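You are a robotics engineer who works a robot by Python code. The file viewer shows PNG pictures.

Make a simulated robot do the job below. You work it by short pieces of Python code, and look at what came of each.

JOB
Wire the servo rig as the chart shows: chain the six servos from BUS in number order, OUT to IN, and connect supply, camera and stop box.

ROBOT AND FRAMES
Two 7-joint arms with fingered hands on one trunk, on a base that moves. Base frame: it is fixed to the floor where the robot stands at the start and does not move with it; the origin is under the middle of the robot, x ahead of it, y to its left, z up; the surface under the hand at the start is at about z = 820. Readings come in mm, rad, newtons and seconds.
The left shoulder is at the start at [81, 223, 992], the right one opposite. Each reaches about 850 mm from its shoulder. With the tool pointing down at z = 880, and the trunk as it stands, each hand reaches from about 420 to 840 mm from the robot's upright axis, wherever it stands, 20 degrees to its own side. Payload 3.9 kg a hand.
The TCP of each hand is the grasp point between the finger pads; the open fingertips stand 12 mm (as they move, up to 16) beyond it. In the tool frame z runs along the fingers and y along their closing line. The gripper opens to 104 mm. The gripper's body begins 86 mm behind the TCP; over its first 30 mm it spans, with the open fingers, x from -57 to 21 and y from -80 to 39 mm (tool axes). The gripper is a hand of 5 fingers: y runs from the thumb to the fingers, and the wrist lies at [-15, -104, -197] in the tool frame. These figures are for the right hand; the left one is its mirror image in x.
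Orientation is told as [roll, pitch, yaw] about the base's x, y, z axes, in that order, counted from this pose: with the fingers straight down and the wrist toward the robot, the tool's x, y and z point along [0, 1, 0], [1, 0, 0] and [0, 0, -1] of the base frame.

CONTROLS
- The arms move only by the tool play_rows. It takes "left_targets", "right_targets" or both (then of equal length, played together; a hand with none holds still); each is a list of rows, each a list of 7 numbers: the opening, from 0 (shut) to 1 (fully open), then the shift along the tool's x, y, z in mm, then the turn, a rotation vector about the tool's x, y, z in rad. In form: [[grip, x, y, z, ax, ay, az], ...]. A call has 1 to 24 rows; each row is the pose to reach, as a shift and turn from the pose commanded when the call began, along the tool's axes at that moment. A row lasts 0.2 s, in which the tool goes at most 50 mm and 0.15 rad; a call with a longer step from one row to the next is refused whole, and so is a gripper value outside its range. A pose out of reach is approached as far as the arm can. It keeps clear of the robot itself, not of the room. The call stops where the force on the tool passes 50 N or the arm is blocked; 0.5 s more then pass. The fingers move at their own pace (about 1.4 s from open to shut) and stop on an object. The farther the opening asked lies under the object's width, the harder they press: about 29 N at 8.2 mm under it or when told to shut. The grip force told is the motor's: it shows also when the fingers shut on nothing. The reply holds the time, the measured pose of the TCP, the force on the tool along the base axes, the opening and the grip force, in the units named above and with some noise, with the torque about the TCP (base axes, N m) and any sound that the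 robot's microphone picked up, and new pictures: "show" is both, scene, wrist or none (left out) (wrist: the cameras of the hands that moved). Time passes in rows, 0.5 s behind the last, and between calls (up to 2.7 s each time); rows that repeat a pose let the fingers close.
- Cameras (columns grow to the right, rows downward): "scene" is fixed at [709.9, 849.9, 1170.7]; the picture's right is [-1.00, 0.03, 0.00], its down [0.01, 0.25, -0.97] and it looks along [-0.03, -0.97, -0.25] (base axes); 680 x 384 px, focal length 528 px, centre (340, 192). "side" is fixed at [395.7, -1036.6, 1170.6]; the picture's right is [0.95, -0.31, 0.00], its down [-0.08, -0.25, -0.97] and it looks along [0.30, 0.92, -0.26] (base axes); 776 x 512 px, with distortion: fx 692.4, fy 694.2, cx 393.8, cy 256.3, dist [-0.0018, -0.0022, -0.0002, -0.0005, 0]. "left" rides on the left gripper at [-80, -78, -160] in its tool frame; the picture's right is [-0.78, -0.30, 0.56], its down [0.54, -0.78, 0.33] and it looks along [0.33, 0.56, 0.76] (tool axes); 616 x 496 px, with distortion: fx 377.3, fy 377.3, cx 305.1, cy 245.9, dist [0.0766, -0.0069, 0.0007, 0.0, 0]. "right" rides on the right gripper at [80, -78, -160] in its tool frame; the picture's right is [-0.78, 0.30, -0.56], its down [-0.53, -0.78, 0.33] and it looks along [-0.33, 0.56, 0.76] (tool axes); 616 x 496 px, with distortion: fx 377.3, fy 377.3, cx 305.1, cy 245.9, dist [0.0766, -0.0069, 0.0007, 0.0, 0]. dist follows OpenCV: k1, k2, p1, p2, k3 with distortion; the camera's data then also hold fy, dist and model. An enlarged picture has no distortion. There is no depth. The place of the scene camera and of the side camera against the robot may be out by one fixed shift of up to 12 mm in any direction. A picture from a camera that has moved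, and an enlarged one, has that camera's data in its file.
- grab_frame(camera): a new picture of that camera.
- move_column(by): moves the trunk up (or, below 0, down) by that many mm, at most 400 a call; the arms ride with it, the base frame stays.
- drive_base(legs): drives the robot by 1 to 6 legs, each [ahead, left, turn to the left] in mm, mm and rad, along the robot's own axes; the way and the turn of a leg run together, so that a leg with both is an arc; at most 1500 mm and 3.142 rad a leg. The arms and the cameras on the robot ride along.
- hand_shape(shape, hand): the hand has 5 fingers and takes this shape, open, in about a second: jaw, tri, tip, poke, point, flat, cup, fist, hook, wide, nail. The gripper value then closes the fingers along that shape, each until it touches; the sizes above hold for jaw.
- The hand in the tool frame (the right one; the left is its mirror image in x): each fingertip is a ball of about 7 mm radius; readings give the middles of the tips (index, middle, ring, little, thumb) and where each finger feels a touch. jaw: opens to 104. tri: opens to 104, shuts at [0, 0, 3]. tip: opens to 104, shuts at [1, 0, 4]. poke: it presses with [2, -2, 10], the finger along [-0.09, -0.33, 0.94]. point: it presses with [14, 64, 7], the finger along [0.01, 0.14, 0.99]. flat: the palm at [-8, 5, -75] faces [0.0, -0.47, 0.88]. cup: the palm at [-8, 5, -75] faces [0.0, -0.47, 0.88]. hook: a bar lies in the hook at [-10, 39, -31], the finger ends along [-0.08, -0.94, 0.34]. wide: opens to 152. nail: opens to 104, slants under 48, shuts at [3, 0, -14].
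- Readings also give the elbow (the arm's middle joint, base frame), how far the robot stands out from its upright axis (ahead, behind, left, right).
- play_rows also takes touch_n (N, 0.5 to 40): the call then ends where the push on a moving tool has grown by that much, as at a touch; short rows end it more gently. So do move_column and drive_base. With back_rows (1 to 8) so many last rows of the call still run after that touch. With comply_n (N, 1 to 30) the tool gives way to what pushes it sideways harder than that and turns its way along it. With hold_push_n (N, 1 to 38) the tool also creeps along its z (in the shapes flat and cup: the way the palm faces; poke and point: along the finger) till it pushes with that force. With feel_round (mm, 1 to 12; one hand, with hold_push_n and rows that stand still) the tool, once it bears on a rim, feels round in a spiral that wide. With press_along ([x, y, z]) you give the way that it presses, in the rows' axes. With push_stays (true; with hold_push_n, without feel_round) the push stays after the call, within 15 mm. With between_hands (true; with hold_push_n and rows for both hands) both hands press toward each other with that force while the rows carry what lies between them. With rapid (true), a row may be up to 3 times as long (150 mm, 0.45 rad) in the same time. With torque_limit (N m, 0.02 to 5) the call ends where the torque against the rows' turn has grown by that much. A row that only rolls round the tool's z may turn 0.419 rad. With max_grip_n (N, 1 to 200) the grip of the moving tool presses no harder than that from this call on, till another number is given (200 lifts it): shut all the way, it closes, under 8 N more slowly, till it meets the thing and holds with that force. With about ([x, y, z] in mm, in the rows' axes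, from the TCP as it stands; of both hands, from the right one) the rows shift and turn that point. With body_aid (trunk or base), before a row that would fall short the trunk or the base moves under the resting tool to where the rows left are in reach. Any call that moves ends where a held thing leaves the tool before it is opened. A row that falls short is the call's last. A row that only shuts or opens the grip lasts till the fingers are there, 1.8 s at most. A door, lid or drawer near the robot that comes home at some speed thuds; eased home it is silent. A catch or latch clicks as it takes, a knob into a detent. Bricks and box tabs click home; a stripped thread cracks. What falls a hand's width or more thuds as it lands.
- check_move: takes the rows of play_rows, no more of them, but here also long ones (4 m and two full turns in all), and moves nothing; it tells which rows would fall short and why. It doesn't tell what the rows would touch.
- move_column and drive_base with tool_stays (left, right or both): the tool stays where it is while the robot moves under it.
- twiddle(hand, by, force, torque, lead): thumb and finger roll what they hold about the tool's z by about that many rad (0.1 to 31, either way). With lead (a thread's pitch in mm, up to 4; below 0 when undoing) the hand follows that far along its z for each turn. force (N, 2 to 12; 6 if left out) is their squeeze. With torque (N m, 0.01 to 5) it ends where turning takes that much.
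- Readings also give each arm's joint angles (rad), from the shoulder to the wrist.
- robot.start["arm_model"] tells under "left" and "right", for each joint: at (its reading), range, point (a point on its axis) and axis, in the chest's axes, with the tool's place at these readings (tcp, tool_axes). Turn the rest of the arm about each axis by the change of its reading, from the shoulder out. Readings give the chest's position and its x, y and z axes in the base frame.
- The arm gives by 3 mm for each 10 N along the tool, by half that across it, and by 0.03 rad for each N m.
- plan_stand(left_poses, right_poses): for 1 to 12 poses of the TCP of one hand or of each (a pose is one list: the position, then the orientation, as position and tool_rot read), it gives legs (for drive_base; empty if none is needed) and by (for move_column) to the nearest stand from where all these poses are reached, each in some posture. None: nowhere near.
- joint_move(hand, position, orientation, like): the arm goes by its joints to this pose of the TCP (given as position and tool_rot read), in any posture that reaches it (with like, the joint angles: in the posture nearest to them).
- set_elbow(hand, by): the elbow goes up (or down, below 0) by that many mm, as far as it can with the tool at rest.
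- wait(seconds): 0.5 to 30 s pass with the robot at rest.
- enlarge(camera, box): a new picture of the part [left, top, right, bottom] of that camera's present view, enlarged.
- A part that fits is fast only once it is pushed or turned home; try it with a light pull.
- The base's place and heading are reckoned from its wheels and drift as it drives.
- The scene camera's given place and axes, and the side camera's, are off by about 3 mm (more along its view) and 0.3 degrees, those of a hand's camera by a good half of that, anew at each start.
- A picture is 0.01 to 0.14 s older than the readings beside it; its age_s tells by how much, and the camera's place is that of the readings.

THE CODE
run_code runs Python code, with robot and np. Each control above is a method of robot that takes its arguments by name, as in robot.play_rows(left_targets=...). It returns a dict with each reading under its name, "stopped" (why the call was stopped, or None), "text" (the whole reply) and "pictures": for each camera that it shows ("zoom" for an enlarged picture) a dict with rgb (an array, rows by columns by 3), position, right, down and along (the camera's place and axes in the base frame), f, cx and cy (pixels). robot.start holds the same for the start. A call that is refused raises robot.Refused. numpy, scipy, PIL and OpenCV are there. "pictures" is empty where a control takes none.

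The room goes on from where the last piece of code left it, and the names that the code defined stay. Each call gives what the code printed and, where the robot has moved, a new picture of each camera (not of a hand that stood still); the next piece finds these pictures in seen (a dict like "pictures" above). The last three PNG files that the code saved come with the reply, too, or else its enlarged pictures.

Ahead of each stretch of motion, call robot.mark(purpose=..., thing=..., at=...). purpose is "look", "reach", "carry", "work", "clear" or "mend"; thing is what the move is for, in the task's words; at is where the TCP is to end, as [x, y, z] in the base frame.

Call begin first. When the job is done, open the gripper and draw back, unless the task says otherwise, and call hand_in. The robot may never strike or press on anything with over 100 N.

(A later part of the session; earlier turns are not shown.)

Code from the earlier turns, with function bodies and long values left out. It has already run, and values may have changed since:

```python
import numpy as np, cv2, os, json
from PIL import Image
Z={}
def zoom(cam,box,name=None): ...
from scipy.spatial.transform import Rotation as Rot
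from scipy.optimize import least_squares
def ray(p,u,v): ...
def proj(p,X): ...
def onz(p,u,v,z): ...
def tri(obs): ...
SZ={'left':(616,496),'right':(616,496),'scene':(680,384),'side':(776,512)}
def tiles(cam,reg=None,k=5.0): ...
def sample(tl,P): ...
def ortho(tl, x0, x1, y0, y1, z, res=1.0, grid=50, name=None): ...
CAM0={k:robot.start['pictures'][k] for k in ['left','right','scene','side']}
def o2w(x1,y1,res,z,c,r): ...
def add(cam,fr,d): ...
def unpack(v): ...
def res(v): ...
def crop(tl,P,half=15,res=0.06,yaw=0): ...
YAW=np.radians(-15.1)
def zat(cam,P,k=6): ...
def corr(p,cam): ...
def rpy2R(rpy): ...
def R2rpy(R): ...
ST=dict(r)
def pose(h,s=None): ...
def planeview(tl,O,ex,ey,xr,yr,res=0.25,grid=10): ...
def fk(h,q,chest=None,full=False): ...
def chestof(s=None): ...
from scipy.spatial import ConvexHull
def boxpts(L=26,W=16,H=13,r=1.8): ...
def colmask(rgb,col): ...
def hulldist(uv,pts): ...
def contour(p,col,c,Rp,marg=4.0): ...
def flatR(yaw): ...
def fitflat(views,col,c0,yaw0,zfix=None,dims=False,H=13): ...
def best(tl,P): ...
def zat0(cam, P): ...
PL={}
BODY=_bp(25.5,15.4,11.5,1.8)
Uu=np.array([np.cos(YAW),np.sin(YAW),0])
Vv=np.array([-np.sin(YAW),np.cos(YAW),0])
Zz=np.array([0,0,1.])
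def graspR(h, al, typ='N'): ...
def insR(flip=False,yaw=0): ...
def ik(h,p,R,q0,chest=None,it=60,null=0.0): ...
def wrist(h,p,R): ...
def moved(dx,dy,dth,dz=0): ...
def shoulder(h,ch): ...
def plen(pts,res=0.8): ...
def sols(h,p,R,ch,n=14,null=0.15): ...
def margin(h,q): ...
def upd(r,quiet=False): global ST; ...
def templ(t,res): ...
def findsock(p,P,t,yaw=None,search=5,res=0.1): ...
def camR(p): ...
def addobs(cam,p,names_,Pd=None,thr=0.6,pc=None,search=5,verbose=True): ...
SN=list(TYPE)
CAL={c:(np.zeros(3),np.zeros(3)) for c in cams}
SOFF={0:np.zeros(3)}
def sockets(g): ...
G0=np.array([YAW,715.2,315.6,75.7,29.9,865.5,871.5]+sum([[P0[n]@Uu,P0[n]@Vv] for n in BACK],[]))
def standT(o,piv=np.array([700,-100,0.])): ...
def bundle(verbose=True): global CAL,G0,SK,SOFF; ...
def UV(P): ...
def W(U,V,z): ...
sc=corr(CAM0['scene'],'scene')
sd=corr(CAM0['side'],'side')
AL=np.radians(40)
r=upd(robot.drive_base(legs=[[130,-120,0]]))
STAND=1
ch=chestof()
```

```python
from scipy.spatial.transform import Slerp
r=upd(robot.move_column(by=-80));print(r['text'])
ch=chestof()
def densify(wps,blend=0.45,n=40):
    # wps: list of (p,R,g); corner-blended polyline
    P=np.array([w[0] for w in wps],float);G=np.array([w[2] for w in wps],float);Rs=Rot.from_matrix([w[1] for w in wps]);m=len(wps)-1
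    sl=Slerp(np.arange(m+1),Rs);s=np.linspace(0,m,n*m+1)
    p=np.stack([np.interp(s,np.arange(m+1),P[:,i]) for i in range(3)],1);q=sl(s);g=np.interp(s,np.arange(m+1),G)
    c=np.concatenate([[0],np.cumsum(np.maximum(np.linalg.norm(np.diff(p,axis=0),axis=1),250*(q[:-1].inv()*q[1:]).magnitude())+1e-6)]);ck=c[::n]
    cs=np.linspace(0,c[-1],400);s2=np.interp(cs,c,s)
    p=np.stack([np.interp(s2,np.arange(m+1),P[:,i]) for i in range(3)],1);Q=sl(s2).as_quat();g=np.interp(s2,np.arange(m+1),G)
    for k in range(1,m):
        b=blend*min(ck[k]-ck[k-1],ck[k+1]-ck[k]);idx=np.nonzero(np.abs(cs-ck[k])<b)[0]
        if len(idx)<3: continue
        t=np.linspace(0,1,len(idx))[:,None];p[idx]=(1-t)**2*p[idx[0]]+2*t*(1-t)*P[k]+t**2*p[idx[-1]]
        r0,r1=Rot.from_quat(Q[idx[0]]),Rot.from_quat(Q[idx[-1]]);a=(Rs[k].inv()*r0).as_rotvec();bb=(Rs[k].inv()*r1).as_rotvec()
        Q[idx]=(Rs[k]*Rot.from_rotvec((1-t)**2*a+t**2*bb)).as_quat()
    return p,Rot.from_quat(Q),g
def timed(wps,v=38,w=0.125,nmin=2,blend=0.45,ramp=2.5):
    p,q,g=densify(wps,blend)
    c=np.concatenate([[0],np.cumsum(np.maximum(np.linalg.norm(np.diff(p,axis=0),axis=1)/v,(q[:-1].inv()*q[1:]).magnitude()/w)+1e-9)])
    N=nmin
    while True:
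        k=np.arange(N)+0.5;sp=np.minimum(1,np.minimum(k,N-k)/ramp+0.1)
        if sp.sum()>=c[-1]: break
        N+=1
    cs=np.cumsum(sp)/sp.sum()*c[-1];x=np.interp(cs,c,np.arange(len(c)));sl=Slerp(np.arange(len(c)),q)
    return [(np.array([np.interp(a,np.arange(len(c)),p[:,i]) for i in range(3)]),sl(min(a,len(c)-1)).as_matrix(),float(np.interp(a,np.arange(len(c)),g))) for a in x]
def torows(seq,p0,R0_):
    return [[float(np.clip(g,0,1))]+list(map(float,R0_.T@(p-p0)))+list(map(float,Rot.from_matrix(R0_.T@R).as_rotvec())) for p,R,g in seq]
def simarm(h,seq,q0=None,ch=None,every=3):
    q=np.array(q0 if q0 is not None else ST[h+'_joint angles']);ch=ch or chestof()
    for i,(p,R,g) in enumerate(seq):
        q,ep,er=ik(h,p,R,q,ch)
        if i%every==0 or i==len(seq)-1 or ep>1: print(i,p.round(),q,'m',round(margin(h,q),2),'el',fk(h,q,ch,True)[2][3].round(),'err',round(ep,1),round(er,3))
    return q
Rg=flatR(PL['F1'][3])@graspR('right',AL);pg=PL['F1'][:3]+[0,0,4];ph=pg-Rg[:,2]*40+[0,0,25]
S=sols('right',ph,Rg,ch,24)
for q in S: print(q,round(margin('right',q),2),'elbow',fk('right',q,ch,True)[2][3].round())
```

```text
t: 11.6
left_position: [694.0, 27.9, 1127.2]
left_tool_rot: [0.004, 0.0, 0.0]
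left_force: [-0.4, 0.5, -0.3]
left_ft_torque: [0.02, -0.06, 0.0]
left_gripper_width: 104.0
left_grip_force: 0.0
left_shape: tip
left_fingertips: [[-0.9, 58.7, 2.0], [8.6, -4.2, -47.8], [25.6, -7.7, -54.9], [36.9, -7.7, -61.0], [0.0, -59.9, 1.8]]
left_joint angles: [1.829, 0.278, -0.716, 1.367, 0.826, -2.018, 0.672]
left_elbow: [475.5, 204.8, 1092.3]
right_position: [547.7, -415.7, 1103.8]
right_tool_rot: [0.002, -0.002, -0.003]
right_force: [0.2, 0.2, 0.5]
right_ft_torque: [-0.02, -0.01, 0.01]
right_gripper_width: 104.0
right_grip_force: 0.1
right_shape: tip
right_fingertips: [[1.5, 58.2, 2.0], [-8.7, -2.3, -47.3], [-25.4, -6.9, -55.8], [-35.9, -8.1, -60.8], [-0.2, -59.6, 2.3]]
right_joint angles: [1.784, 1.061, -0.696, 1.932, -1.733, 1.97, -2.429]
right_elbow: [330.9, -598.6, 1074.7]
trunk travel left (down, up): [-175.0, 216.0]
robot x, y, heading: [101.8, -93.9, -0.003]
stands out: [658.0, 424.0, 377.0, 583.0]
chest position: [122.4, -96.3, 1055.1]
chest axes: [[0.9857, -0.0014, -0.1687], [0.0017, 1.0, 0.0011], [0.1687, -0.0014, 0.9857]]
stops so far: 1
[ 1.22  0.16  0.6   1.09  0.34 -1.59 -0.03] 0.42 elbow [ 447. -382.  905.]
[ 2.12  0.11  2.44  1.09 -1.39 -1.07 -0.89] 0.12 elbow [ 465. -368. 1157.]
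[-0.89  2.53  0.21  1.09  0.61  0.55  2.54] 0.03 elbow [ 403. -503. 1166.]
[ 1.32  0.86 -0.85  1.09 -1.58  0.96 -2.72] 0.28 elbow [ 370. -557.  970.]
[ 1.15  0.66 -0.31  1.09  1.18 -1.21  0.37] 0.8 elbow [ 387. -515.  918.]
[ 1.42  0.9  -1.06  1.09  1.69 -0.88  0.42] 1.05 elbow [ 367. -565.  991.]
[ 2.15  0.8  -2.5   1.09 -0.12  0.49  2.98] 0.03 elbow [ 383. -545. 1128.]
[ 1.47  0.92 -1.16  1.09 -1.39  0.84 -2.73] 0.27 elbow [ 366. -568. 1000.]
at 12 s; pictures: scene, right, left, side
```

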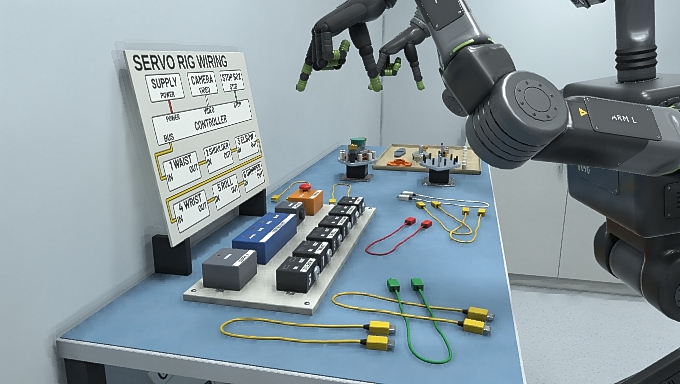

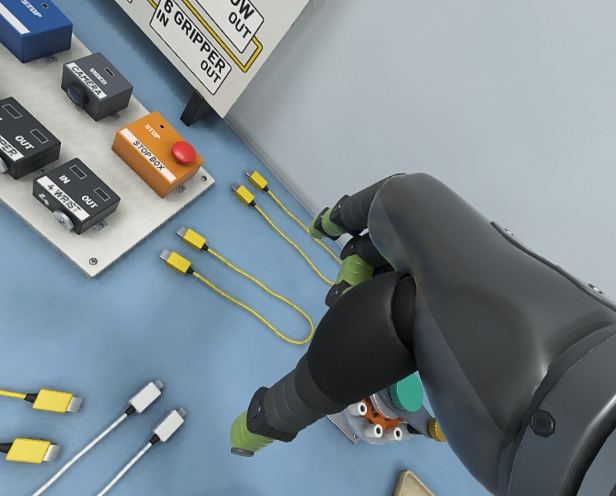

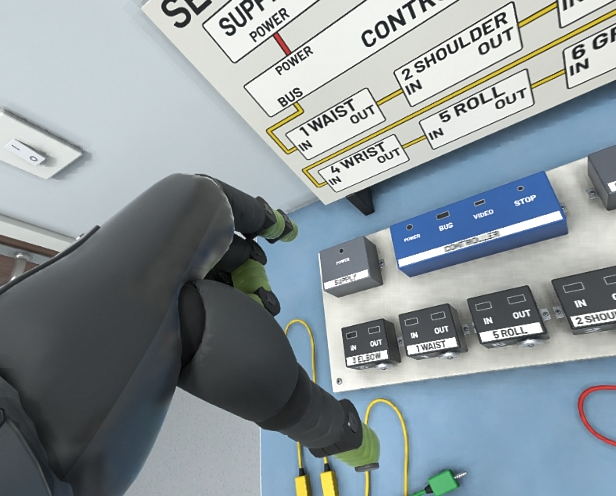

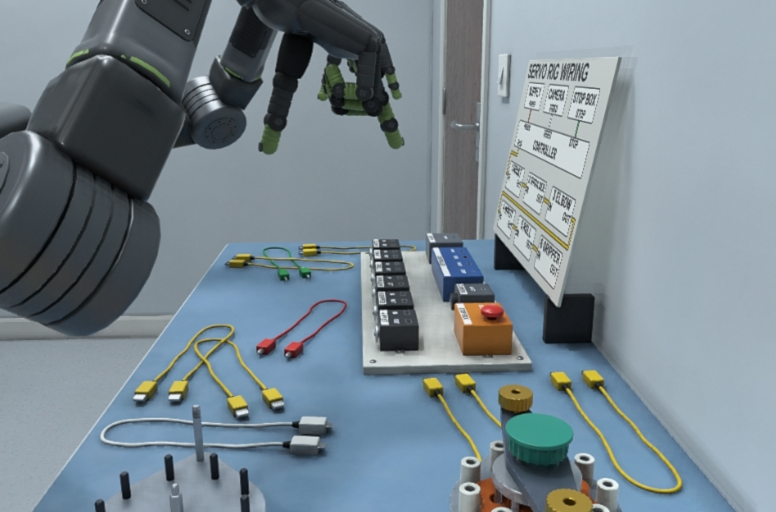

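```python
def swivel(h,p,R,q0,ch,step=0.18,n=14):
    out=[]
    for sg in(-1,1):
        q=np.array(q0);prev=None;L=[]
        for k in range(n):
            pp,RR,pts,axs=fk(h,q,ch,True);J=np.vstack([np.cross(axs,pp-pts).T/300,axs.T]);nv=np.linalg.svd(J)[2][-1]
            if prev is None: nv*=np.sign(nv[2])*sg
            else: nv*=np.sign(nv@prev)
            prev=nv;q2,ep,er=ik(h,p,R,q+nv*step*1.6,ch)
            if ep>1 or er>0.01 or np.abs(q2-q).max()<0.03: break
            q=q2;L.append(q)
        out=L[::-1]+[np.array(q0)] if sg<0 else out+L
    return out
def show(h,p,R,q0,ch=None,zmin=980):
    ch=ch or chestof();q,ep,er=ik(h,p,R,q0,ch,120)
    if ep>1: print('no',ep,er);return
    for q in swivel(h,p,R,q,ch):
        e=fk(h,q,ch,True)[2][3]
        if e[2]>zmin: print('  ',q,round(margin(h,q),2),e.round())
qa=np.array([1.42,0.9,-1.06,1.09,1.69,-0.88,0.42])
print('F1');show('right',ph,Rg,qa)
print('E1');show('right',PL['E1'][:3]+[0,0,4],flatR(PL['E1'][3])@graspR('right',AL),qa)
Ri=insR()@graspR('right',AL)
print('O4');show('right',SK['O4']+[0,0,25],Ri,[1.79,1.01,-1.46,2.12,0.82,-0.83,-0.24])
print('I5');show('right',SK['I5']+[0,0,25],Ri,[1.79,1.01,-1.46,2.12,0.82,-0.83,-0.24])
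```

```text
F1
   [ 2.1   0.84 -2.38  1.09  2.84 -0.51 -0.05] 0.02 [ 379. -553. 1116.]
   [ 2.03  0.87 -2.23  1.09  2.64 -0.53  0.06] 0.22 [ 375. -560. 1102.]
   [ 1.95  0.91 -2.06  1.09  2.45 -0.57  0.16] 0.41 [ 371. -566. 1086.]
   [ 1.86  0.93 -1.88  1.09  2.28 -0.61  0.25] 0.59 [ 368. -570. 1068.]
   [ 1.75  0.94 -1.68  1.09  2.11 -0.67  0.32] 0.75 [ 367. -572. 1050.]
   [ 1.64  0.94 -1.48  1.09  1.97 -0.73  0.37] 0.9 [ 366. -573. 1031.]
   [ 1.53  0.93 -1.27  1.09  1.83 -0.8   0.4 ] 1.04 [ 366. -570. 1011.]
   [ 1.42  0.9  -1.06  1.09  1.69 -0.88  0.42] 1.05 [ 367. -565.  991.]
   [ 1.57 -0.08  1.34  1.09 -0.41 -1.57 -0.49] 0.32 [ 483. -312.  998.]
   [ 1.67 -0.09  1.52  1.09 -0.58 -1.52 -0.58] 0.31 [ 486. -308. 1026.]
E1
   [ 2.29  1.11 -2.57  1.72  2.61 -0.24 -0.03] 0.0 [ 300. -607. 1116.]
   [ 2.27  1.11 -2.55  1.72  2.57 -0.24  0.01] 0.02 [ 299. -608. 1114.]
   [ 2.21  1.15 -2.44  1.72  2.37 -0.27  0.17] 0.12 [ 294. -613. 1101.]
   [ 2.11  1.19 -2.3   1.72  2.2  -0.32  0.3 ] 0.26 [ 289. -617. 1086.]
   [ 1.98  1.23 -2.13  1.72  2.06 -0.37  0.4 ] 0.44 [ 284. -621. 1069.]
   [ 1.83  1.25 -1.93  1.72  1.95 -0.42  0.46] 0.63 [ 279. -624. 1053.]
   [ 1.66  1.26 -1.72  1.72  1.87 -0.48  0.51] 0.8 [ 275. -625. 1037.]
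   [ 1.49  1.27 -1.51  1.72  1.8  -0.53  0.54] 0.8 [ 272. -625. 1022.]
   [ 1.32  1.26 -1.3   1.72  1.74 -0.58  0.56] 0.8 [ 269. -624. 1006.]
   [ 1.15  1.24 -1.08  1.72  1.68 -0.65  0.57] 0.8 [ 267. -622.  988.]
O4
   [ 2.46  0.78 -2.57  2.11  0.23 -0.41  0.75] 0.0 [ 351. -541. 1195.]
   [ 2.43  0.81 -2.52  2.11  0.3  -0.42  0.66] 0.04 [ 350. -548. 1186.]
   [ 2.35  0.87 -2.41  2.11  0.44 -0.45  0.46] 0.16 [ 348. -561. 1163.]
   [ 2.25  0.93 -2.27  2.11  0.55 -0.5   0.28] 0.29 [ 345. -573. 1139.]
   [ 2.12  0.99 -2.11  2.11  0.64 -0.55  0.12] 0.4 [ 343. -582. 1112.]
   [ 1.97  1.02 -1.93  2.11  0.71 -0.61 -0.01] 0.4 [ 341. -589. 1086.]
   [ 1.81  1.05 -1.74  2.11  0.75 -0.67 -0.12] 0.4 [ 339. -592. 1059.]
   [ 1.65  1.05 -1.54  2.11  0.79 -0.73 -0.22] 0.4 [ 338. -593. 1033.]
   [ 1.48  1.04 -1.33  2.11  0.81 -0.8  -0.32] 0.4 [ 336. -591. 1007.]
I5
   [ 2.4  -0.16 -2.57  1.58  0.43 -0.39  1.32] 0.0 [ 423. -255. 1234.]
   [ 2.39 -0.15 -2.55  1.58  0.45 -0.4   1.28] 0.02 [ 425. -259. 1232.]
   [ 2.33 -0.07 -2.45  1.58  0.55 -0.45  1.06] 0.11 [ 437. -283. 1219.]
   [ 2.26  0.01 -2.34  1.58  0.63 -0.51  0.85] 0.23 [ 450. -308. 1200.]
   [ 2.17  0.09 -2.2   1.58  0.68 -0.6   0.65] 0.36 [ 462. -332. 1174.]
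   [ 2.05  0.16 -2.05  1.58  0.7  -0.68  0.47] 0.51 [ 472. -353. 1142.]
   [ 1.93  0.21 -1.88  1.58  0.69 -0.78  0.3 ] 0.61 [ 478. -368. 1105.]
   [ 1.8   0.24 -1.71  1.58  0.66 -0.87  0.15] 0.64 [ 481. -377. 1065.]
   [ 1.66  0.25 -1.53  1.58  0.62 -0.96  0.  ] 0.65 [ 480. -379. 1023.]
   [ 1.52  0.23 -1.35  1.58  0.56 -1.04 -0.14] 0.63 [ 475. -374.  982.]
at 12 s; pictures: none, as the robot has not moved
```

```python
def jsim(h,q1,q0=None,ch=None,n=11):
    q0=np.array(q0 if q0 is not None else ST[h+'_joint angles']);ch=ch or chestof();sx=1 if h=='right' else -1
    pts_=np.array([[0,60,8],[0,-60,8],[-55*sx,20,-40],[80*sx,-78,-160],[0,40,-85]])
    for t in np.linspace(0,1,n):
        p,R,pts,_=fk(h,q0+(np.array(q1)-q0)*t,ch,True);H=p+pts_@R.T
        print(round(t,2),'tcp',p.round(),'wrist',pts[5].round(),'elbow',pts[3].round(),'zmin',H[:,2].min().round(),'Umax',(H@Uu).max().round())
pv=W(800,-230,930);qv,ep,er=ik('right',pv,Rg,[1.86,0.93,-1.88,1.09,2.28,-0.61,0.25],ch);print(qv,ep)
jsim('right',qv)
print(ph,UV(ph))
```

```text
[ 2.15  1.19 -2.06  1.53  2.04 -0.6   0.56] 0.00015846861609175003
0.0 tcp [ 543. -416. 1104.] wrist [ 438. -431. 1300.] elbow [ 328. -598. 1072.] zmin 1095.0 Umax 691.0
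0.1 tcp [ 528. -326. 1098.] wrist [ 463. -429. 1286.] elbow [ 326. -600. 1076.] zmin 1081.0 Umax 657.0
0.2 tcp [ 503. -255. 1130.] wrist [ 488. -430. 1269.] elbow [ 323. -601. 1080.] zmin 1100.0 Umax 634.0
0.3 tcp [ 500. -218. 1194.] wrist [ 510. -435. 1249.] elbow [ 320. -602. 1084.] zmin 1139.0 Umax 648.0
0.4 tcp [ 539. -221. 1258.] wrist [ 530. -442. 1227.] elbow [ 316. -604. 1086.] zmin 1180.0 Umax 704.0
0.5 tcp [ 616. -258. 1290.] wrist [ 548. -452. 1204.] elbow [ 313. -605. 1089.] zmin 1184.0 Umax 732.0
0.6 tcp [ 701. -315. 1267.] wrist [ 562. -466. 1178.] elbow [ 309. -607. 1091.] zmin 1117.0 Umax 795.0
0.7 tcp [ 764. -374. 1192.] wrist [ 573. -482. 1152.] elbow [ 304. -609. 1093.] zmin 1082.0 Umax 860.0
0.8 tcp [ 785. -417. 1090.] wrist [ 580. -501. 1125.] elbow [ 300. -611. 1095.] zmin 1043.0 Umax 887.0
0.9 tcp [ 762. -435.  994.] wrist [ 584. -523. 1098.] elbow [ 295. -613. 1096.] zmin 956.0 Umax 898.0
1.0 tcp [ 712. -430.  930.] wrist [ 584. -546. 1071.] elbow [ 290. -616. 1096.] zmin 924.0 Umax 859.0
[ 796.6  -435.04  884.27] [ 882.4 -212.5  884.3]
at 12 s; pictures: none, as the robot has not moved
```

```python
def fl(a): return [float(x) for x in a]
robot.mark(purpose='reach',thing='first plug of the cable from 4 OUT to 5 IN',at=fl(pg))
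try:
    r=upd(robot.joint_move(hand='right',position=fl(pv),orientation=fl(R2rpy(Rg)),like=fl(qv)));print(r['text'])
except robot.Refused as e: print('REFUSED',e)
```

```text
t: 17.5
left_position: [696.4, 27.8, 1124.9]
left_tool_rot: [0.003, 0.002, 0.004]
left_force: [-0.1, -0.4, 0.0]
left_ft_torque: [0.03, 0.01, 0.01]
left_gripper_width: 104.0
left_grip_force: 0.1
left_shape: tip
left_fingertips: [[-0.9, 58.7, 2.0], [8.6, -4.2, -47.8], [25.6, -7.7, -54.9], [36.9, -7.7, -61.0], [0.0, -59.9, 1.8]]
left_joint angles: [1.801, 0.283, -0.719, 1.374, 0.822, -2.005, 0.674]
left_elbow: [477.3, 206.4, 1095.6]
right_position: [712.8, -431.3, 929.0]
right_tool_rot: [0.697, -0.002, -0.195]
right_force: [0.1, -0.1, 0.5]
right_ft_torque: [0.0, -0.02, 0.02]
right_gripper_width: 104.0
right_grip_force: 0.1
right_shape: tip
right_fingertips: [[1.5, 58.2, 2.0], [-8.7, -2.3, -47.3], [-25.4, -6.9, -55.8], [-35.9, -8.1, -60.8], [-0.2, -59.6, 2.3]]
right_joint angles: [2.03, 1.21, -1.916, 1.541, 1.951, -0.625, 0.595]
right_elbow: [288.0, -617.1, 1089.8]
trunk travel left (down, up): [-175.0, 216.0]
robot x, y, heading: [101.8, -93.9, -0.003]
stands out: [678.0, 421.0, 378.0, 589.0]
chest position: [122.7, -94.1, 1061.5]
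chest axes: [[0.987, -0.0014, -0.1609], [0.0016, 1.0, 0.0015], [0.1609, -0.0017, 0.987]]
stops so far: 1
at 18 s; pictures: scene, right, side
```

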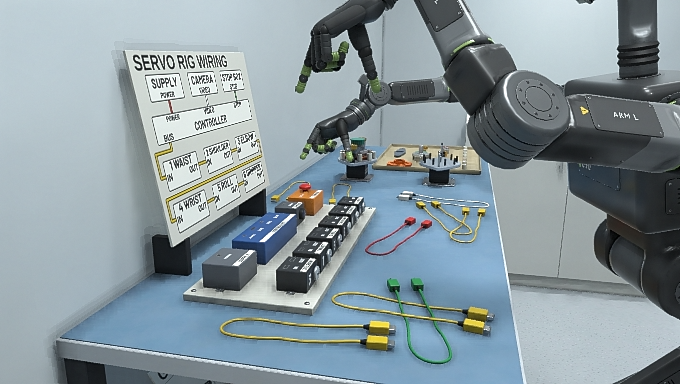

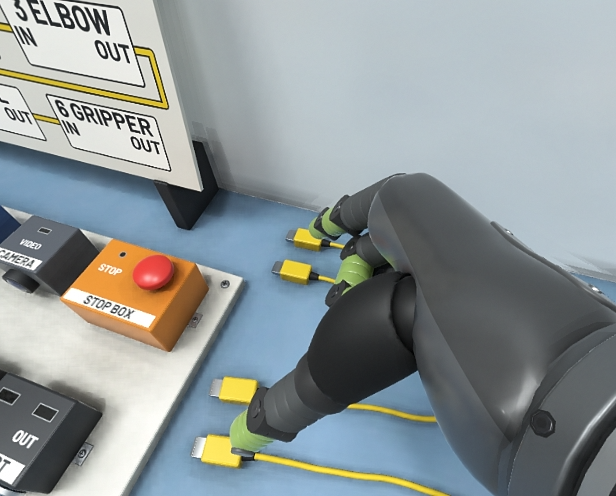

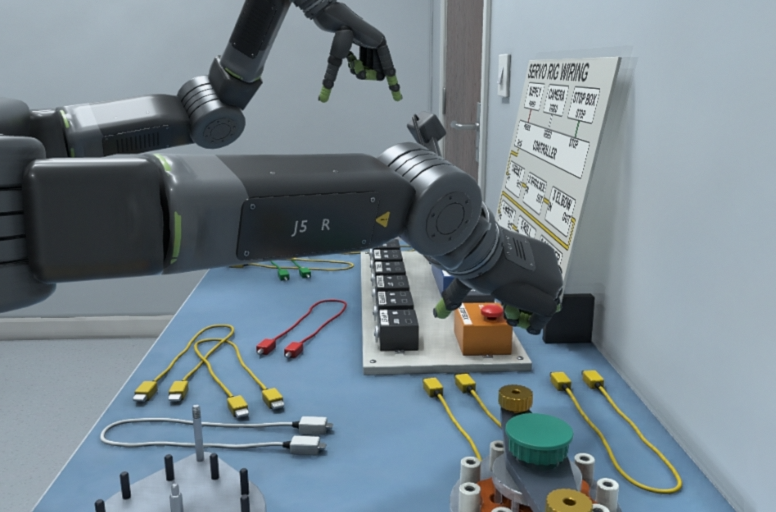

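```python
MR={'right':Rot.from_matrix([[-0.7764,-0.5345,-0.334],[0.2962,-0.7768,0.5558],[-0.5565,0.3325,0.7613]]).as_matrix()}
Mx=np.diag([-1,1,1.]);MR['left']=Mx@MR['right']@Mx
MT={'right':np.array([80,-78,-160.]),'left':np.array([-80,-78,-160.])}
def campose(h,c=None):
    c=c or robot.grab_frame(camera=h)['pictures'][h];R=Rot.from_matrix(camR(c)).as_matrix()@MR[h].T;return np.array(c['position'])-R@MT[h],R
def cmp(h):
    p,R=pose(h);p2,R2=campose(h);print(h,'cam-derived',p2,'minus reading',p2-p,np.round(Rot.from_matrix(R2@R.T).as_rotvec(),4).tolist())
cmp('left');cmp('right')
def cal(p,cam):
    # calibrated picture, in the robot's present (odometry) frame
    t,w=CAL[cam];A=camR(p);q=dict(p);pos=np.array(p['position'])+A@t;A=A@Rot.from_rotvec(w).as_matrix()
    if cam in('scene','side'):
        Rz,tt=standT(SOFF.get(STAND,np.zeros(3)));pos=Rz.T@(pos-tt);A=Rz.T@A
    q['position']=pos;q['right'],q['down'],q['along']=A.T;return q
def sk(n):
    Rz,tt=standT(SOFF.get(STAND,np.zeros(3)));return Rz.T@(SK[n]-tt)
def yawnow(): return G0[0]-SOFF.get(STAND,np.zeros(3))[2]
def look(cam,P,k=6,raw=False):
    c=robot.grab_frame(camera=cam)['pictures'][cam] if cam in('left','right') else CAM0[cam]
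    Wd,H=SZ[cam];u,v=proj(cal(c,cam),P);w,h=Wd/k/2,H/k/2
    u=np.clip(u,w,Wd-w);v=np.clip(v,h,H-h);p=zoom(cam,[int(u-w),int(v-h),int(u+w),int(v+h)])
    return p if raw else cal(p,cam)
def sight(h,ns,k=4,search=5,thr=0.75):
    for n in ns:
        p=look(h,sk(n),k,raw=True);addobs(h,p,[n],Pd={n:sk(n)},pc=cal(p,h),search=search,thr=thr)
sight('right',['O4','I4','SBX','CAM']);sight('left',['I3','I1','I5','O2','BUS','STP']);bundle()
def fitlying(views,col,c0,yaw0,zfix=None):
    x=np.array([c0[0],c0[1],zfix or c0[2],yaw0],float)
    for marg,fs in((5,1.5),(2.5,0.5),(1.2,0.2)):
        cs=[contour(p,col,x[:3],flatR(x[3]),marg) for p in views];free=[0,1,3]+([] if zfix else [2])
        def g(z):
            y=x.copy();y[free]=z
            return np.concatenate([hulldist(proj(p,y[:3]+BODY@flatR(y[3]).T),pts)/sc for p,(pts,sc) in zip(views,cs) if len(pts)])
        s=least_squares(g,x[free],loss='cauchy',f_scale=fs,x_scale=[1 if i!=3 else 0.05 for i in free]);x[free]=s.x
    return x,float(np.median(np.abs(s.fun)))
for k in('F1','F2','E1','E2'):
    vs=[look('right',PL[k][:3],4),look('side',PL[k][:3])]
    a,e=fitlying(vs,'yellow',PL[k][:3],PL[k][3]);b,e2=fitlying(vs[:1],'yellow',PL[k][:3],PL[k][3],826)
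    print(k,'old',PL[k][:3],'both',a[:3],round(np.degrees(a[3]),1),round(e,2),'hand only',b[:3],round(np.degrees(b[3]),1))
p,R=campose('right')
Image.fromarray(planeview([look('side',p,4)],p,Uu,-Zz,(-90,70),(-70,40),0.16)).save('a.png')
Image.fromarray(planeview([look('scene',p,5)],p,Uu,-Zz,(-90,70),(-70,40),0.16)).save('b.png')
```

```text
left cam-derived [ 693.64   28.61 1123.93] minus reading [-2.76  0.81 -0.97] [0.0004, -0.0002, -0.0018]
right cam-derived [ 712.49 -430.91  929.6 ] minus reading [-0.31  0.39  0.6 ] [-0.0015, 0.001, 0.0006]
right {'O4': ([-0.6, 0.3], 0.92)}
right {'I4': ([-0.6, 0.0], 0.84)}
right {'SBX': ([-1.3, 0.1], 0.92)}
right {'CAM': ([-1.2, -0.4], 0.92)}
left {'I3': ([-1.1, 0.1], 0.95)}
left {'I1': ([-1.0, -0.2], 0.95)}
left {'I5': ([-1.0, -0.4], 0.97)}
left {}
left {'BUS': ([-0.9, -0.2], 0.97)}
left {'STP': ([-0.8, -0.4], 0.94)}
left [-0.91 -3.07  2.21] [-0.28 -0.14  0.01] rms 0.32
right [-1.08  2.77 -4.11] [0.18 0.14 0.04] rms 0.23
scene [-4.94  2.94 -8.74] [ 0.07  0.07 -0.3 ] rms 0.05
side [5.41 3.3  6.52] [-0.13 -0.17  0.14] rms 0.04
yaw -15.08 [715.47 318.39  76.06  30.01 864.65 870.4 ] [826.63 313.6  826.51 218.46 826.51 178.35 826.48 138.39 826.46  98.31 826.57  13.31 826.55 -64.65] {0: (array([0., 0.]), np.float64(0.0)), 1: (array([-1.11,  0.45]), np.float64(-0.03))}
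F1 old [ 801.5  -409.8   824.63] both [ 803.75 -409.23  823.77] 78.6 0.12 hand only [ 802.01 -409.63  826.  ] 78.3
F2 old [ 838.68 -417.42  824.57] both [ 841.01 -416.92  823.73] 78.7 0.09 hand only [ 838.91 -417.28  826.  ] 78.1
E1 old [ 659.28 -378.97  825.07] both [ 661.19 -378.46  824.02] 87.5 0.05 hand only [ 660.89 -379.06  826.  ] 87.6
E2 old [ 697.11 -380.74  825.04] both [ 699.03 -380.3   824.1 ] 87.6 0.08 hand only [ 698.41 -380.83  826.  ] 87.3
at 18 s; pictures: a.png, b.png
```

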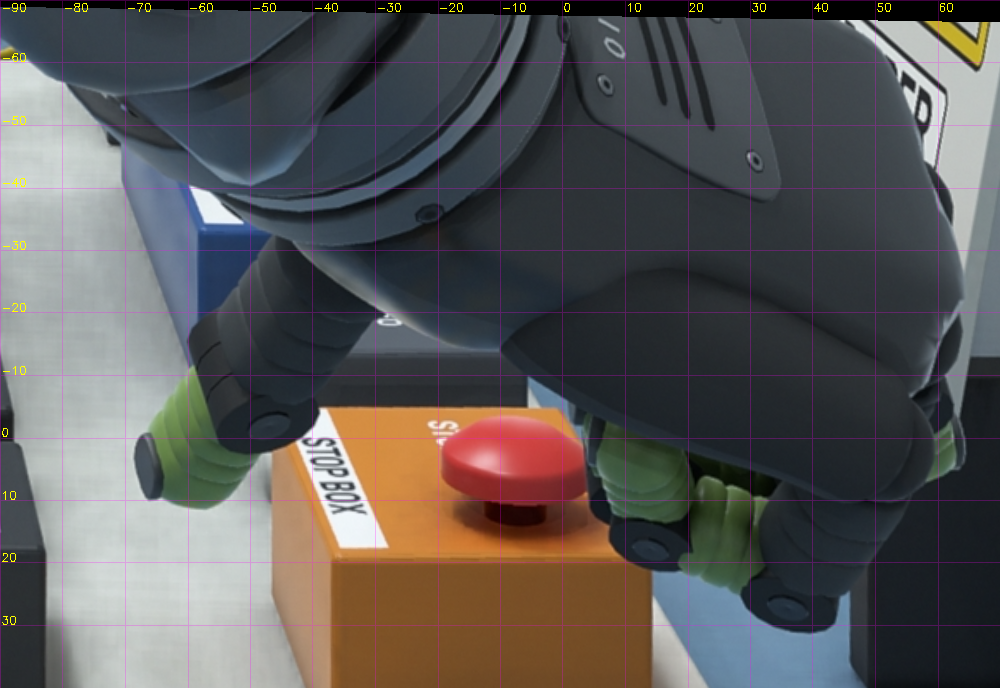

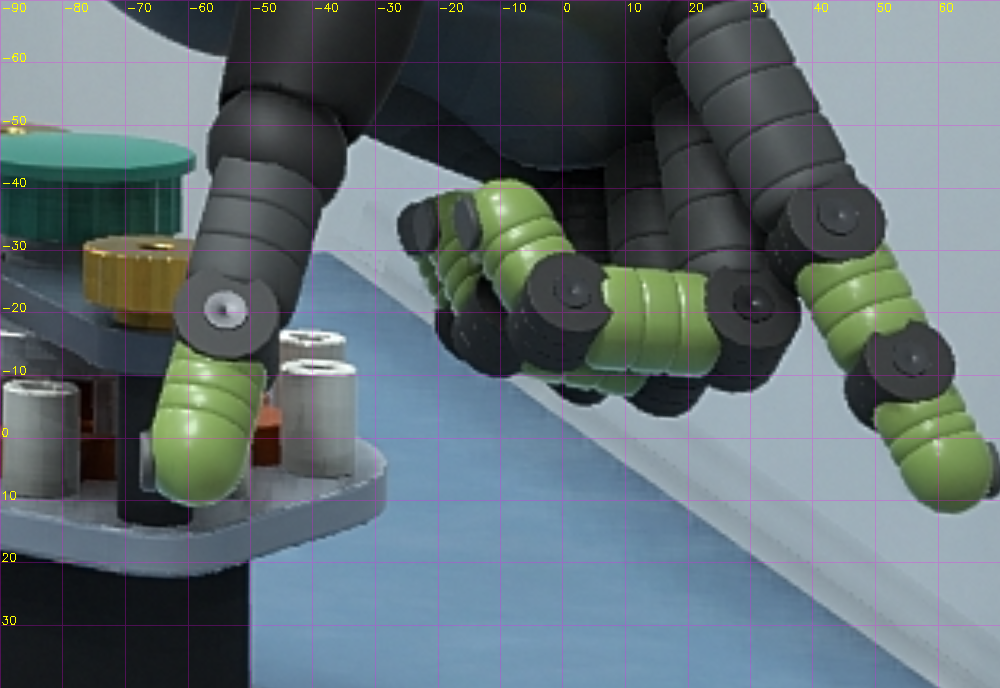

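```python
GRIP={'left':1.0,'right':1.0};CMD={'left':None,'right':None}
def est(h):
    p,R=pose(h);p2,R2=campose(h);return (p+p2)/2,Rot.from_matrix([R,R2]).mean().as_matrix()
def brief(r,h):
    print('t',r['t'],'pos',r[h+'_position'],'rot',r[h+'_tool_rot'],'F',r[h+'_force'],'T',r[h+'_ft_torque'],'w',r[h+'_gripper_width'],'gf',r[h+'_grip_force'])
    print('  q',r[h+'_joint angles'],'elbow',r[h+'_elbow'],'tips',r[h+'_fingertips'][0],r[h+'_fingertips'][4])
    known=('t:','left_','right_','trunk','robot x','stands','chest','stops so')
    for l in r['text'].split('\n'):
        if not l.startswith(known) or (l.startswith(h) and not any(l.startswith(h+'_'+k+':') for k in('position','tool_rot','force','ft_torque','gripper_width','grip_force','shape','fingertips','joint angles','elbow'))): print('  >',l)
def plan(h,wps,start=None,**kw):
    p0,R0_=start or est(h);seq=timed([(p0,R0_,GRIP[h])]+wps,**kw);return p0,R0_,seq
def check(h,p0,R0_,seq):
    n=len(seq);idx=np.unique(np.linspace(0,n-1,min(n,24)).round().astype(int))
    return robot.check_move(**{h+'_targets':torows([seq[i] for i in idx],p0,R0_)})['text']
def play(h,p0,R0_,seq,verbose=True,**kw):
    nch=int(np.ceil(len(seq)/24));sz=int(np.ceil(len(seq)/nch))
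    for i in range(0,len(seq),sz):
        part=seq[i:i+sz];r=upd(robot.play_rows(**{h+'_targets':torows(part,p0,R0_)},**kw))
        p0,R0_,GRIP[h]=part[-1];CMD[h]=(p0,R0_)
        if r['stopped']: CMD[h]=None;break
    if verbose: brief(r,h)
    return r
def go(h,wps,start=None,opts=None,dry=False,**kw):
    p0,R0_,seq=plan(h,wps,start,**kw)
    if dry: print(len(seq),'rows;',check(h,p0,R0_,seq));simarm(h,seq);return
    return play(h,p0,R0_,seq,**(opts or {}))
def ball(h): return np.array([1 if h=='right' else -1,0,4.])
TAB=820.0
def grasp_pose(h,c,yaw,s=5,al=None,dyaw=0,hb=8.3,typ='N'):
    Rp=flatR(yaw);R=flatR(yaw+dyaw)@graspR(h,AL if al is None else al,typ)
    pin=np.array([c[0],c[1],c[2]-6+hb])-Rp[:,0]*s;return pin-R@ball(h),R
cF1=np.array([802.6,-409.5,825.5]);yF1=np.radians(78.5)
pg,Rg=grasp_pose('right',cF1,yF1)
ph=pg+[0,0,24]
wps=[(pg+[-25,-8,65],Rg,0.4),(ph,Rg,0.24)]
go('right',wps,dry=True,v=25)
```

```text
7 rows; every row is in reach
right fingertips at the last pose, as now bent (base frame): [[858.0, -426.0, 854.0], [790.0, -452.0, 885.0], [783.0, -469.0, 881.0], [780.0, -481.0, 878.0], [742.0, -404.0, 853.0]]
0 [ 719. -431.  926.] [ 2.01  1.19 -1.91  1.5   1.98 -0.62  0.56] m 0.65 el [ 295. -613. 1087.] err 0.0 0.0
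3 [ 774. -425.  893.] [ 1.86  1.01 -1.86  1.25  2.12 -0.58  0.4 ] m 0.71 el [ 347. -584. 1075.] err 0.0 0.0
6 [ 801. -418.  854.] [ 1.74  0.91 -1.8   1.09  2.2  -0.55  0.29] m 0.66 el [ 375. -563. 1053.] err 0.0 0.0
at 18 s; pictures: scene, side
```

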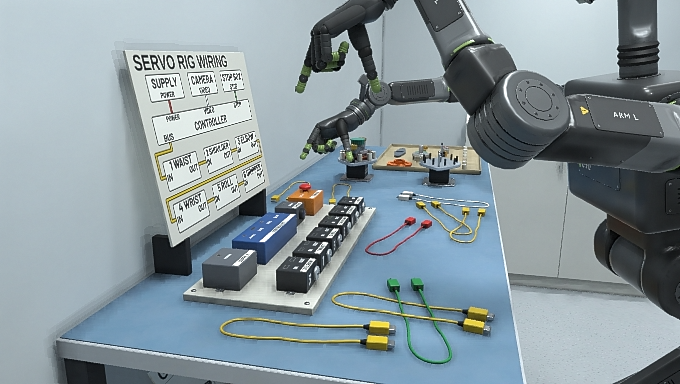

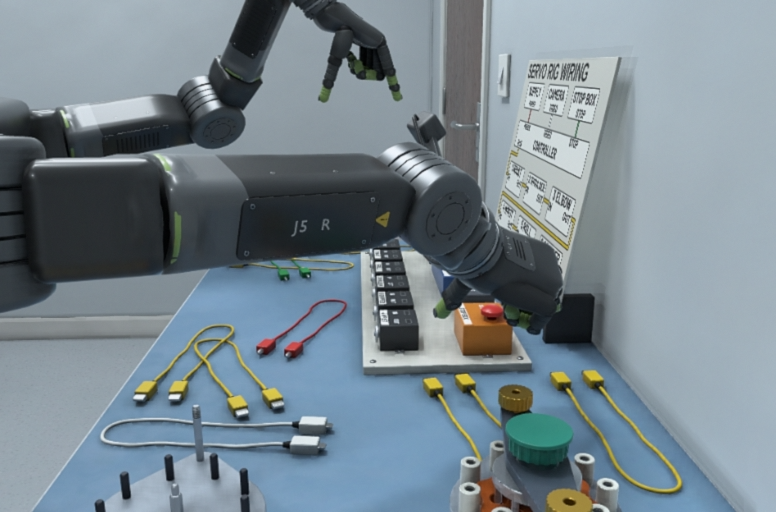

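```python
r=go('right',wps,v=22)
cmp('right');print('target',ph)
def draw(p,pts,col=(255,0,255),closed=True,im=None,hull=False):
    im=p['rgb'].copy() if im is None else im;uv=proj(p,pts).reshape(-1,2)
    if hull: uv=uv[ConvexHull(uv).vertices]
    cv2.polylines(im,[np.round((uv-0.5)*16).astype(np.int32)],closed,col,1,cv2.LINE_AA,4);return im
SPH=np.array([[np.cos(a)*np.cos(b),np.sin(a)*np.cos(b),np.sin(b)] for a in np.linspace(0,2*np.pi,24) for b in np.linspace(-1.5,1.5,13)])
p,R=campose('right');v=look('right',p-[0,0,12],4)
im=draw(v,cF1+BODY@flatR(yF1).T,hull=True)
for i,rad in((0,6.5),(4,7.5)): im=draw(v,p+R@np.array(ST['right_fingertips'][i])+SPH*rad,(255,255,0),im=im,hull=True)
Image.fromarray(im).save('a.png')
```

```text
t 19.6 pos [799.2, -416.7, 855.9] rot [0.7, 0.004, -0.198] F [0.0, -1.1, 0.5] T [0.01, -0.01, 0.02] w 24.0 gf 0.0
  q [1.751, 0.92, -1.808, 1.117, 2.187, -0.548, 0.305] elbow [373.2, -566.4, 1056.9] tips [1.5, 13.9, 2.1] [1.2, -13.8, 1.7]
  > right joints allow a turn about the tool's z of: [1.396, -0.873]
right cam-derived [ 800.13 -417.51  855.82] minus reading [ 0.93 -0.81 -0.08] [-0.0, 0.0007, -0.0008]
target [ 800.94 -417.67  854.22]
at 20 s; pictures: scene, right, side, a.png
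```

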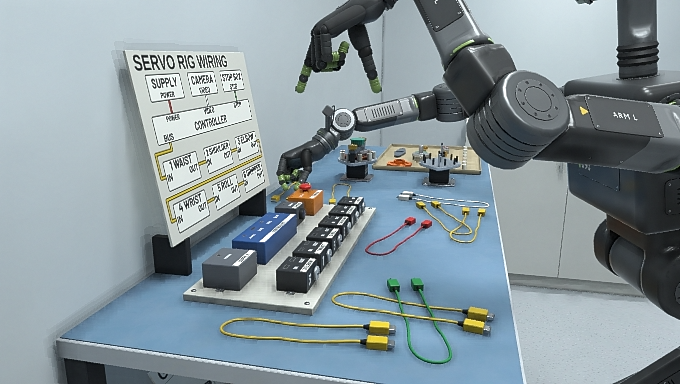

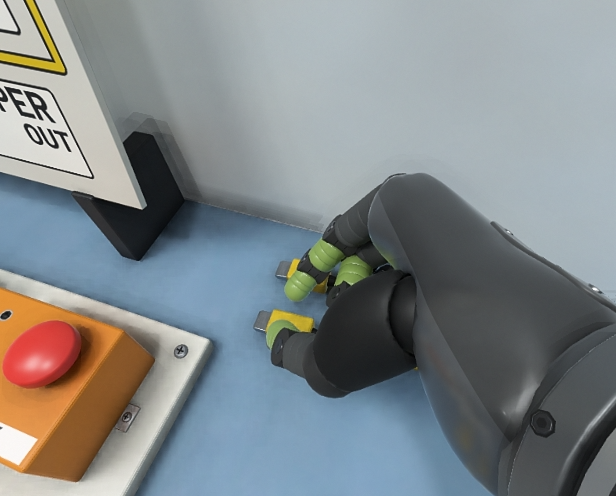

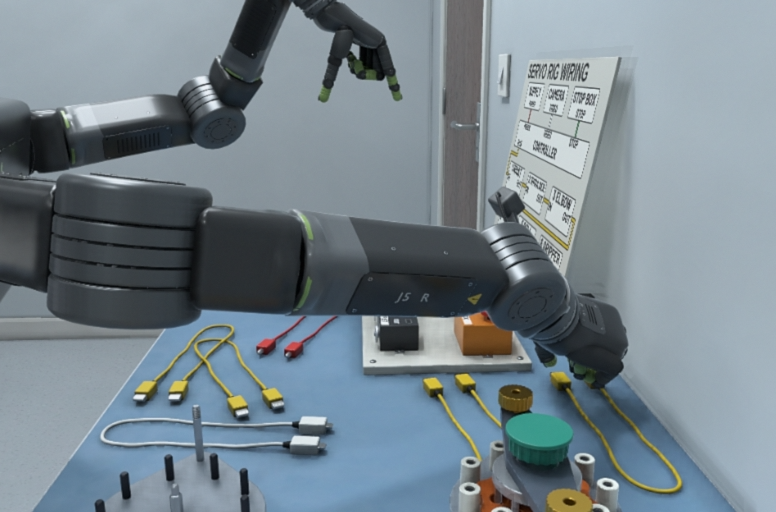

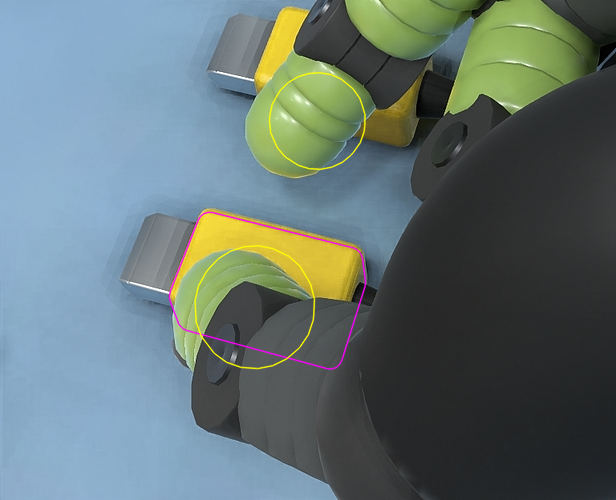

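```python
print(r['text'])
Image.fromarray(planeview([look('scene',p,6)],p,Uu,-Zz,(-60,60),(-60,40),0.12,5)).save('a.png')
Image.fromarray(planeview([look('side',p,6)],p,Uu,-Zz,(-60,70),(-50,50),0.12,5)).save('b.png')
Image.fromarray(look('right',p+R@np.array([0,0,-10]),3)['rgb']).save('c.png')
```

```text
t: 19.6
left_position: [696.3, 27.7, 1125.1]
left_tool_rot: [0.003, 0.002, 0.004]
left_force: [0.3, -0.2, 0.5]
left_ft_torque: [-0.01, 0.0, 0.0]
left_gripper_width: 104.0
left_grip_force: 0.0
left_shape: tip
left_fingertips: [[-0.9, 58.7, 2.0], [8.6, -4.2, -47.8], [25.6, -7.7, -54.9], [36.9, -7.7, -61.0], [0.0, -59.9, 1.8]]
left_joint angles: [1.805, 0.281, -0.719, 1.375, 0.822, -2.009, 0.675]
left_elbow: [477.3, 206.4, 1095.6]
right_position: [799.2, -416.7, 855.9]
right_tool_rot: [0.7, 0.004, -0.198]
right_force: [0.0, -1.1, 0.5]
right_ft_torque: [0.01, -0.01, 0.02]
right_gripper_width: 24.0
right_grip_force: 0.0
right_shape: tip
right_fingertips: [[1.5, 13.9, 2.1], [-9.3, -4.7, -48.6], [-25.3, -7.5, -56.1], [-36.6, -8.7, -62.8], [1.2, -13.8, 1.7]]
right_joint angles: [1.751, 0.92, -1.808, 1.117, 2.187, -0.548, 0.305]
right_elbow: [373.2, -566.4, 1056.9]
right joints allow a turn about the tool's z of: [1.396, -0.873]
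trunk travel left (down, up): [-180.0, 211.0]
robot x, y, heading: [101.8, -93.9, -0.003]
stands out: [738.0, 421.0, 378.0, 542.0]
chest position: [122.7, -95.1, 1062.4]
chest axes: [[0.9868, -0.0014, -0.1621], [0.0016, 1.0, 0.0014], [0.1621, -0.0016, 0.9868]]
stops so far: 1
at 20 s; pictures: a.png, b.png, c.png
```

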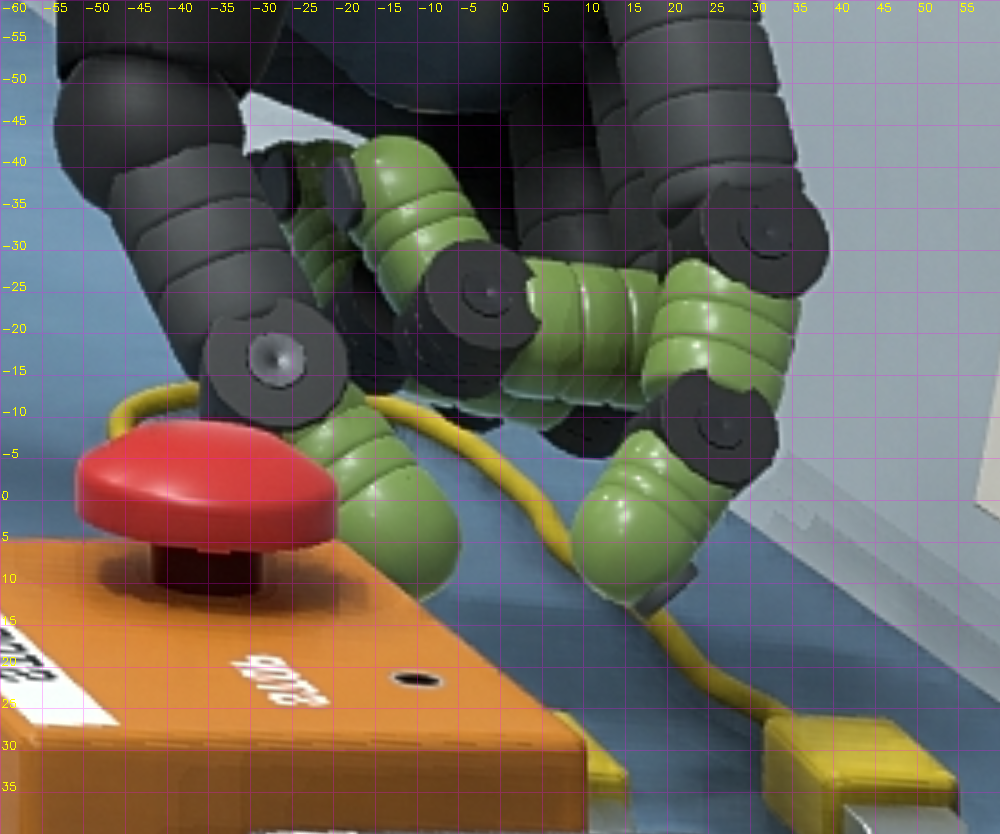

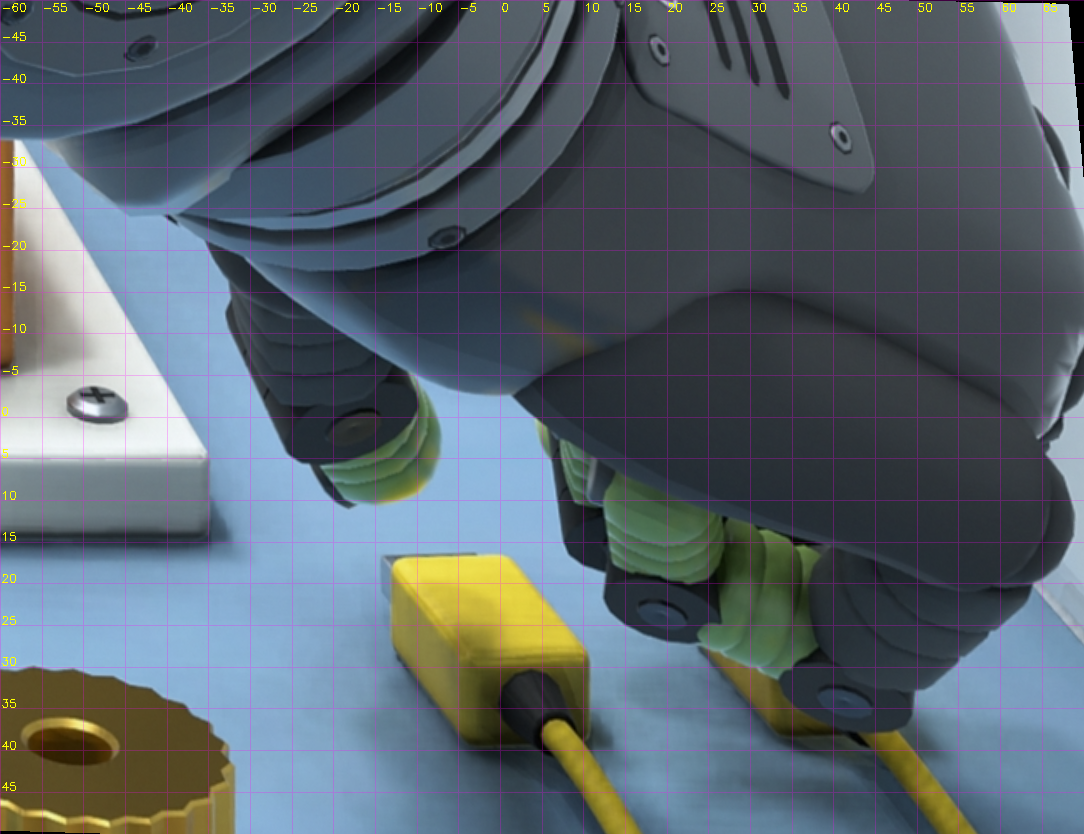

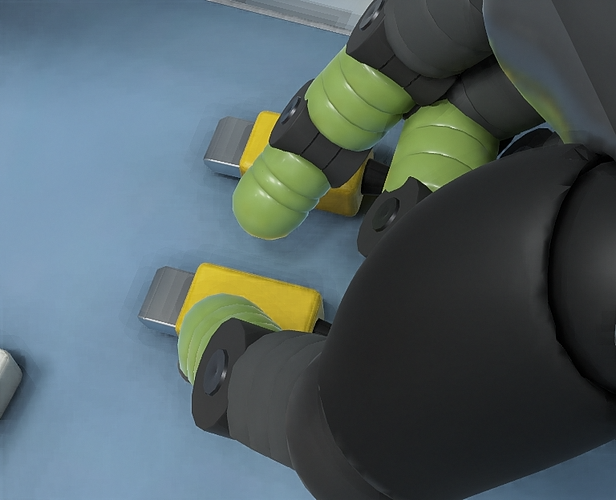

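```python
def rel(h,steps,R=None,**kw):
    # steps: list of (grip, base-frame shift[, base-frame rotvec]) from the commanded pose
    R=campose(h)[1] if R is None else R
    rows=[[float(s[0])]+fl(R.T@np.array(s[1],float))+(fl(R.T@np.array(s[2],float)) if len(s)>2 else [0.,0.,0.]) for s in steps]
    vb=kw.pop('verbose',True)
    r=upd(robot.play_rows(**{h+'_targets':rows},**kw));GRIP[h]=float(steps[-1][0]);CMD[h]=None
    if vb: brief(r,h)
    return r
g=0.315
r=rel('right',[(g,[0,0,-d]) for d in(3,8,13,18,21,23,24,25,26,27,28,29)]+[(g,[0,0,-28.2])],touch_n=2.5,back_rows=1)
cmp('right')
p,R=campose('right')
Image.fromarray(planeview([look('side',p,6)],p,Uu,-Zz,(-50,60),(-30,40),0.12,5)).save('b.png')
Image.fromarray(look('right',p,4)['rgb']).save('c.png')
```

```text
t 22.5 pos [801.2, -417.0, 834.0] rot [0.7, 0.004, -0.198] F [0.3, -0.6, 0.4] T [0.03, -0.01, 0.02] w 32.9 gf 0.1
  q [1.689, 0.909, -1.778, 1.098, 2.196, -0.524, 0.269] elbow [374.4, -563.4, 1042.4] tips [0.5, 22.4, 4.8] [-0.8, -25.5, 2.8]
  > right joints allow a turn about the tool's z of: [1.396, -0.873]
  > a touch in row 9; it went on from row 13
right cam-derived [ 800.57 -417.76  833.76] minus reading [-0.63 -0.76 -0.24] [-0.002, -0.0016, -0.0022]
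at 22 s; pictures: scene, right, side, b.png, c.png
```

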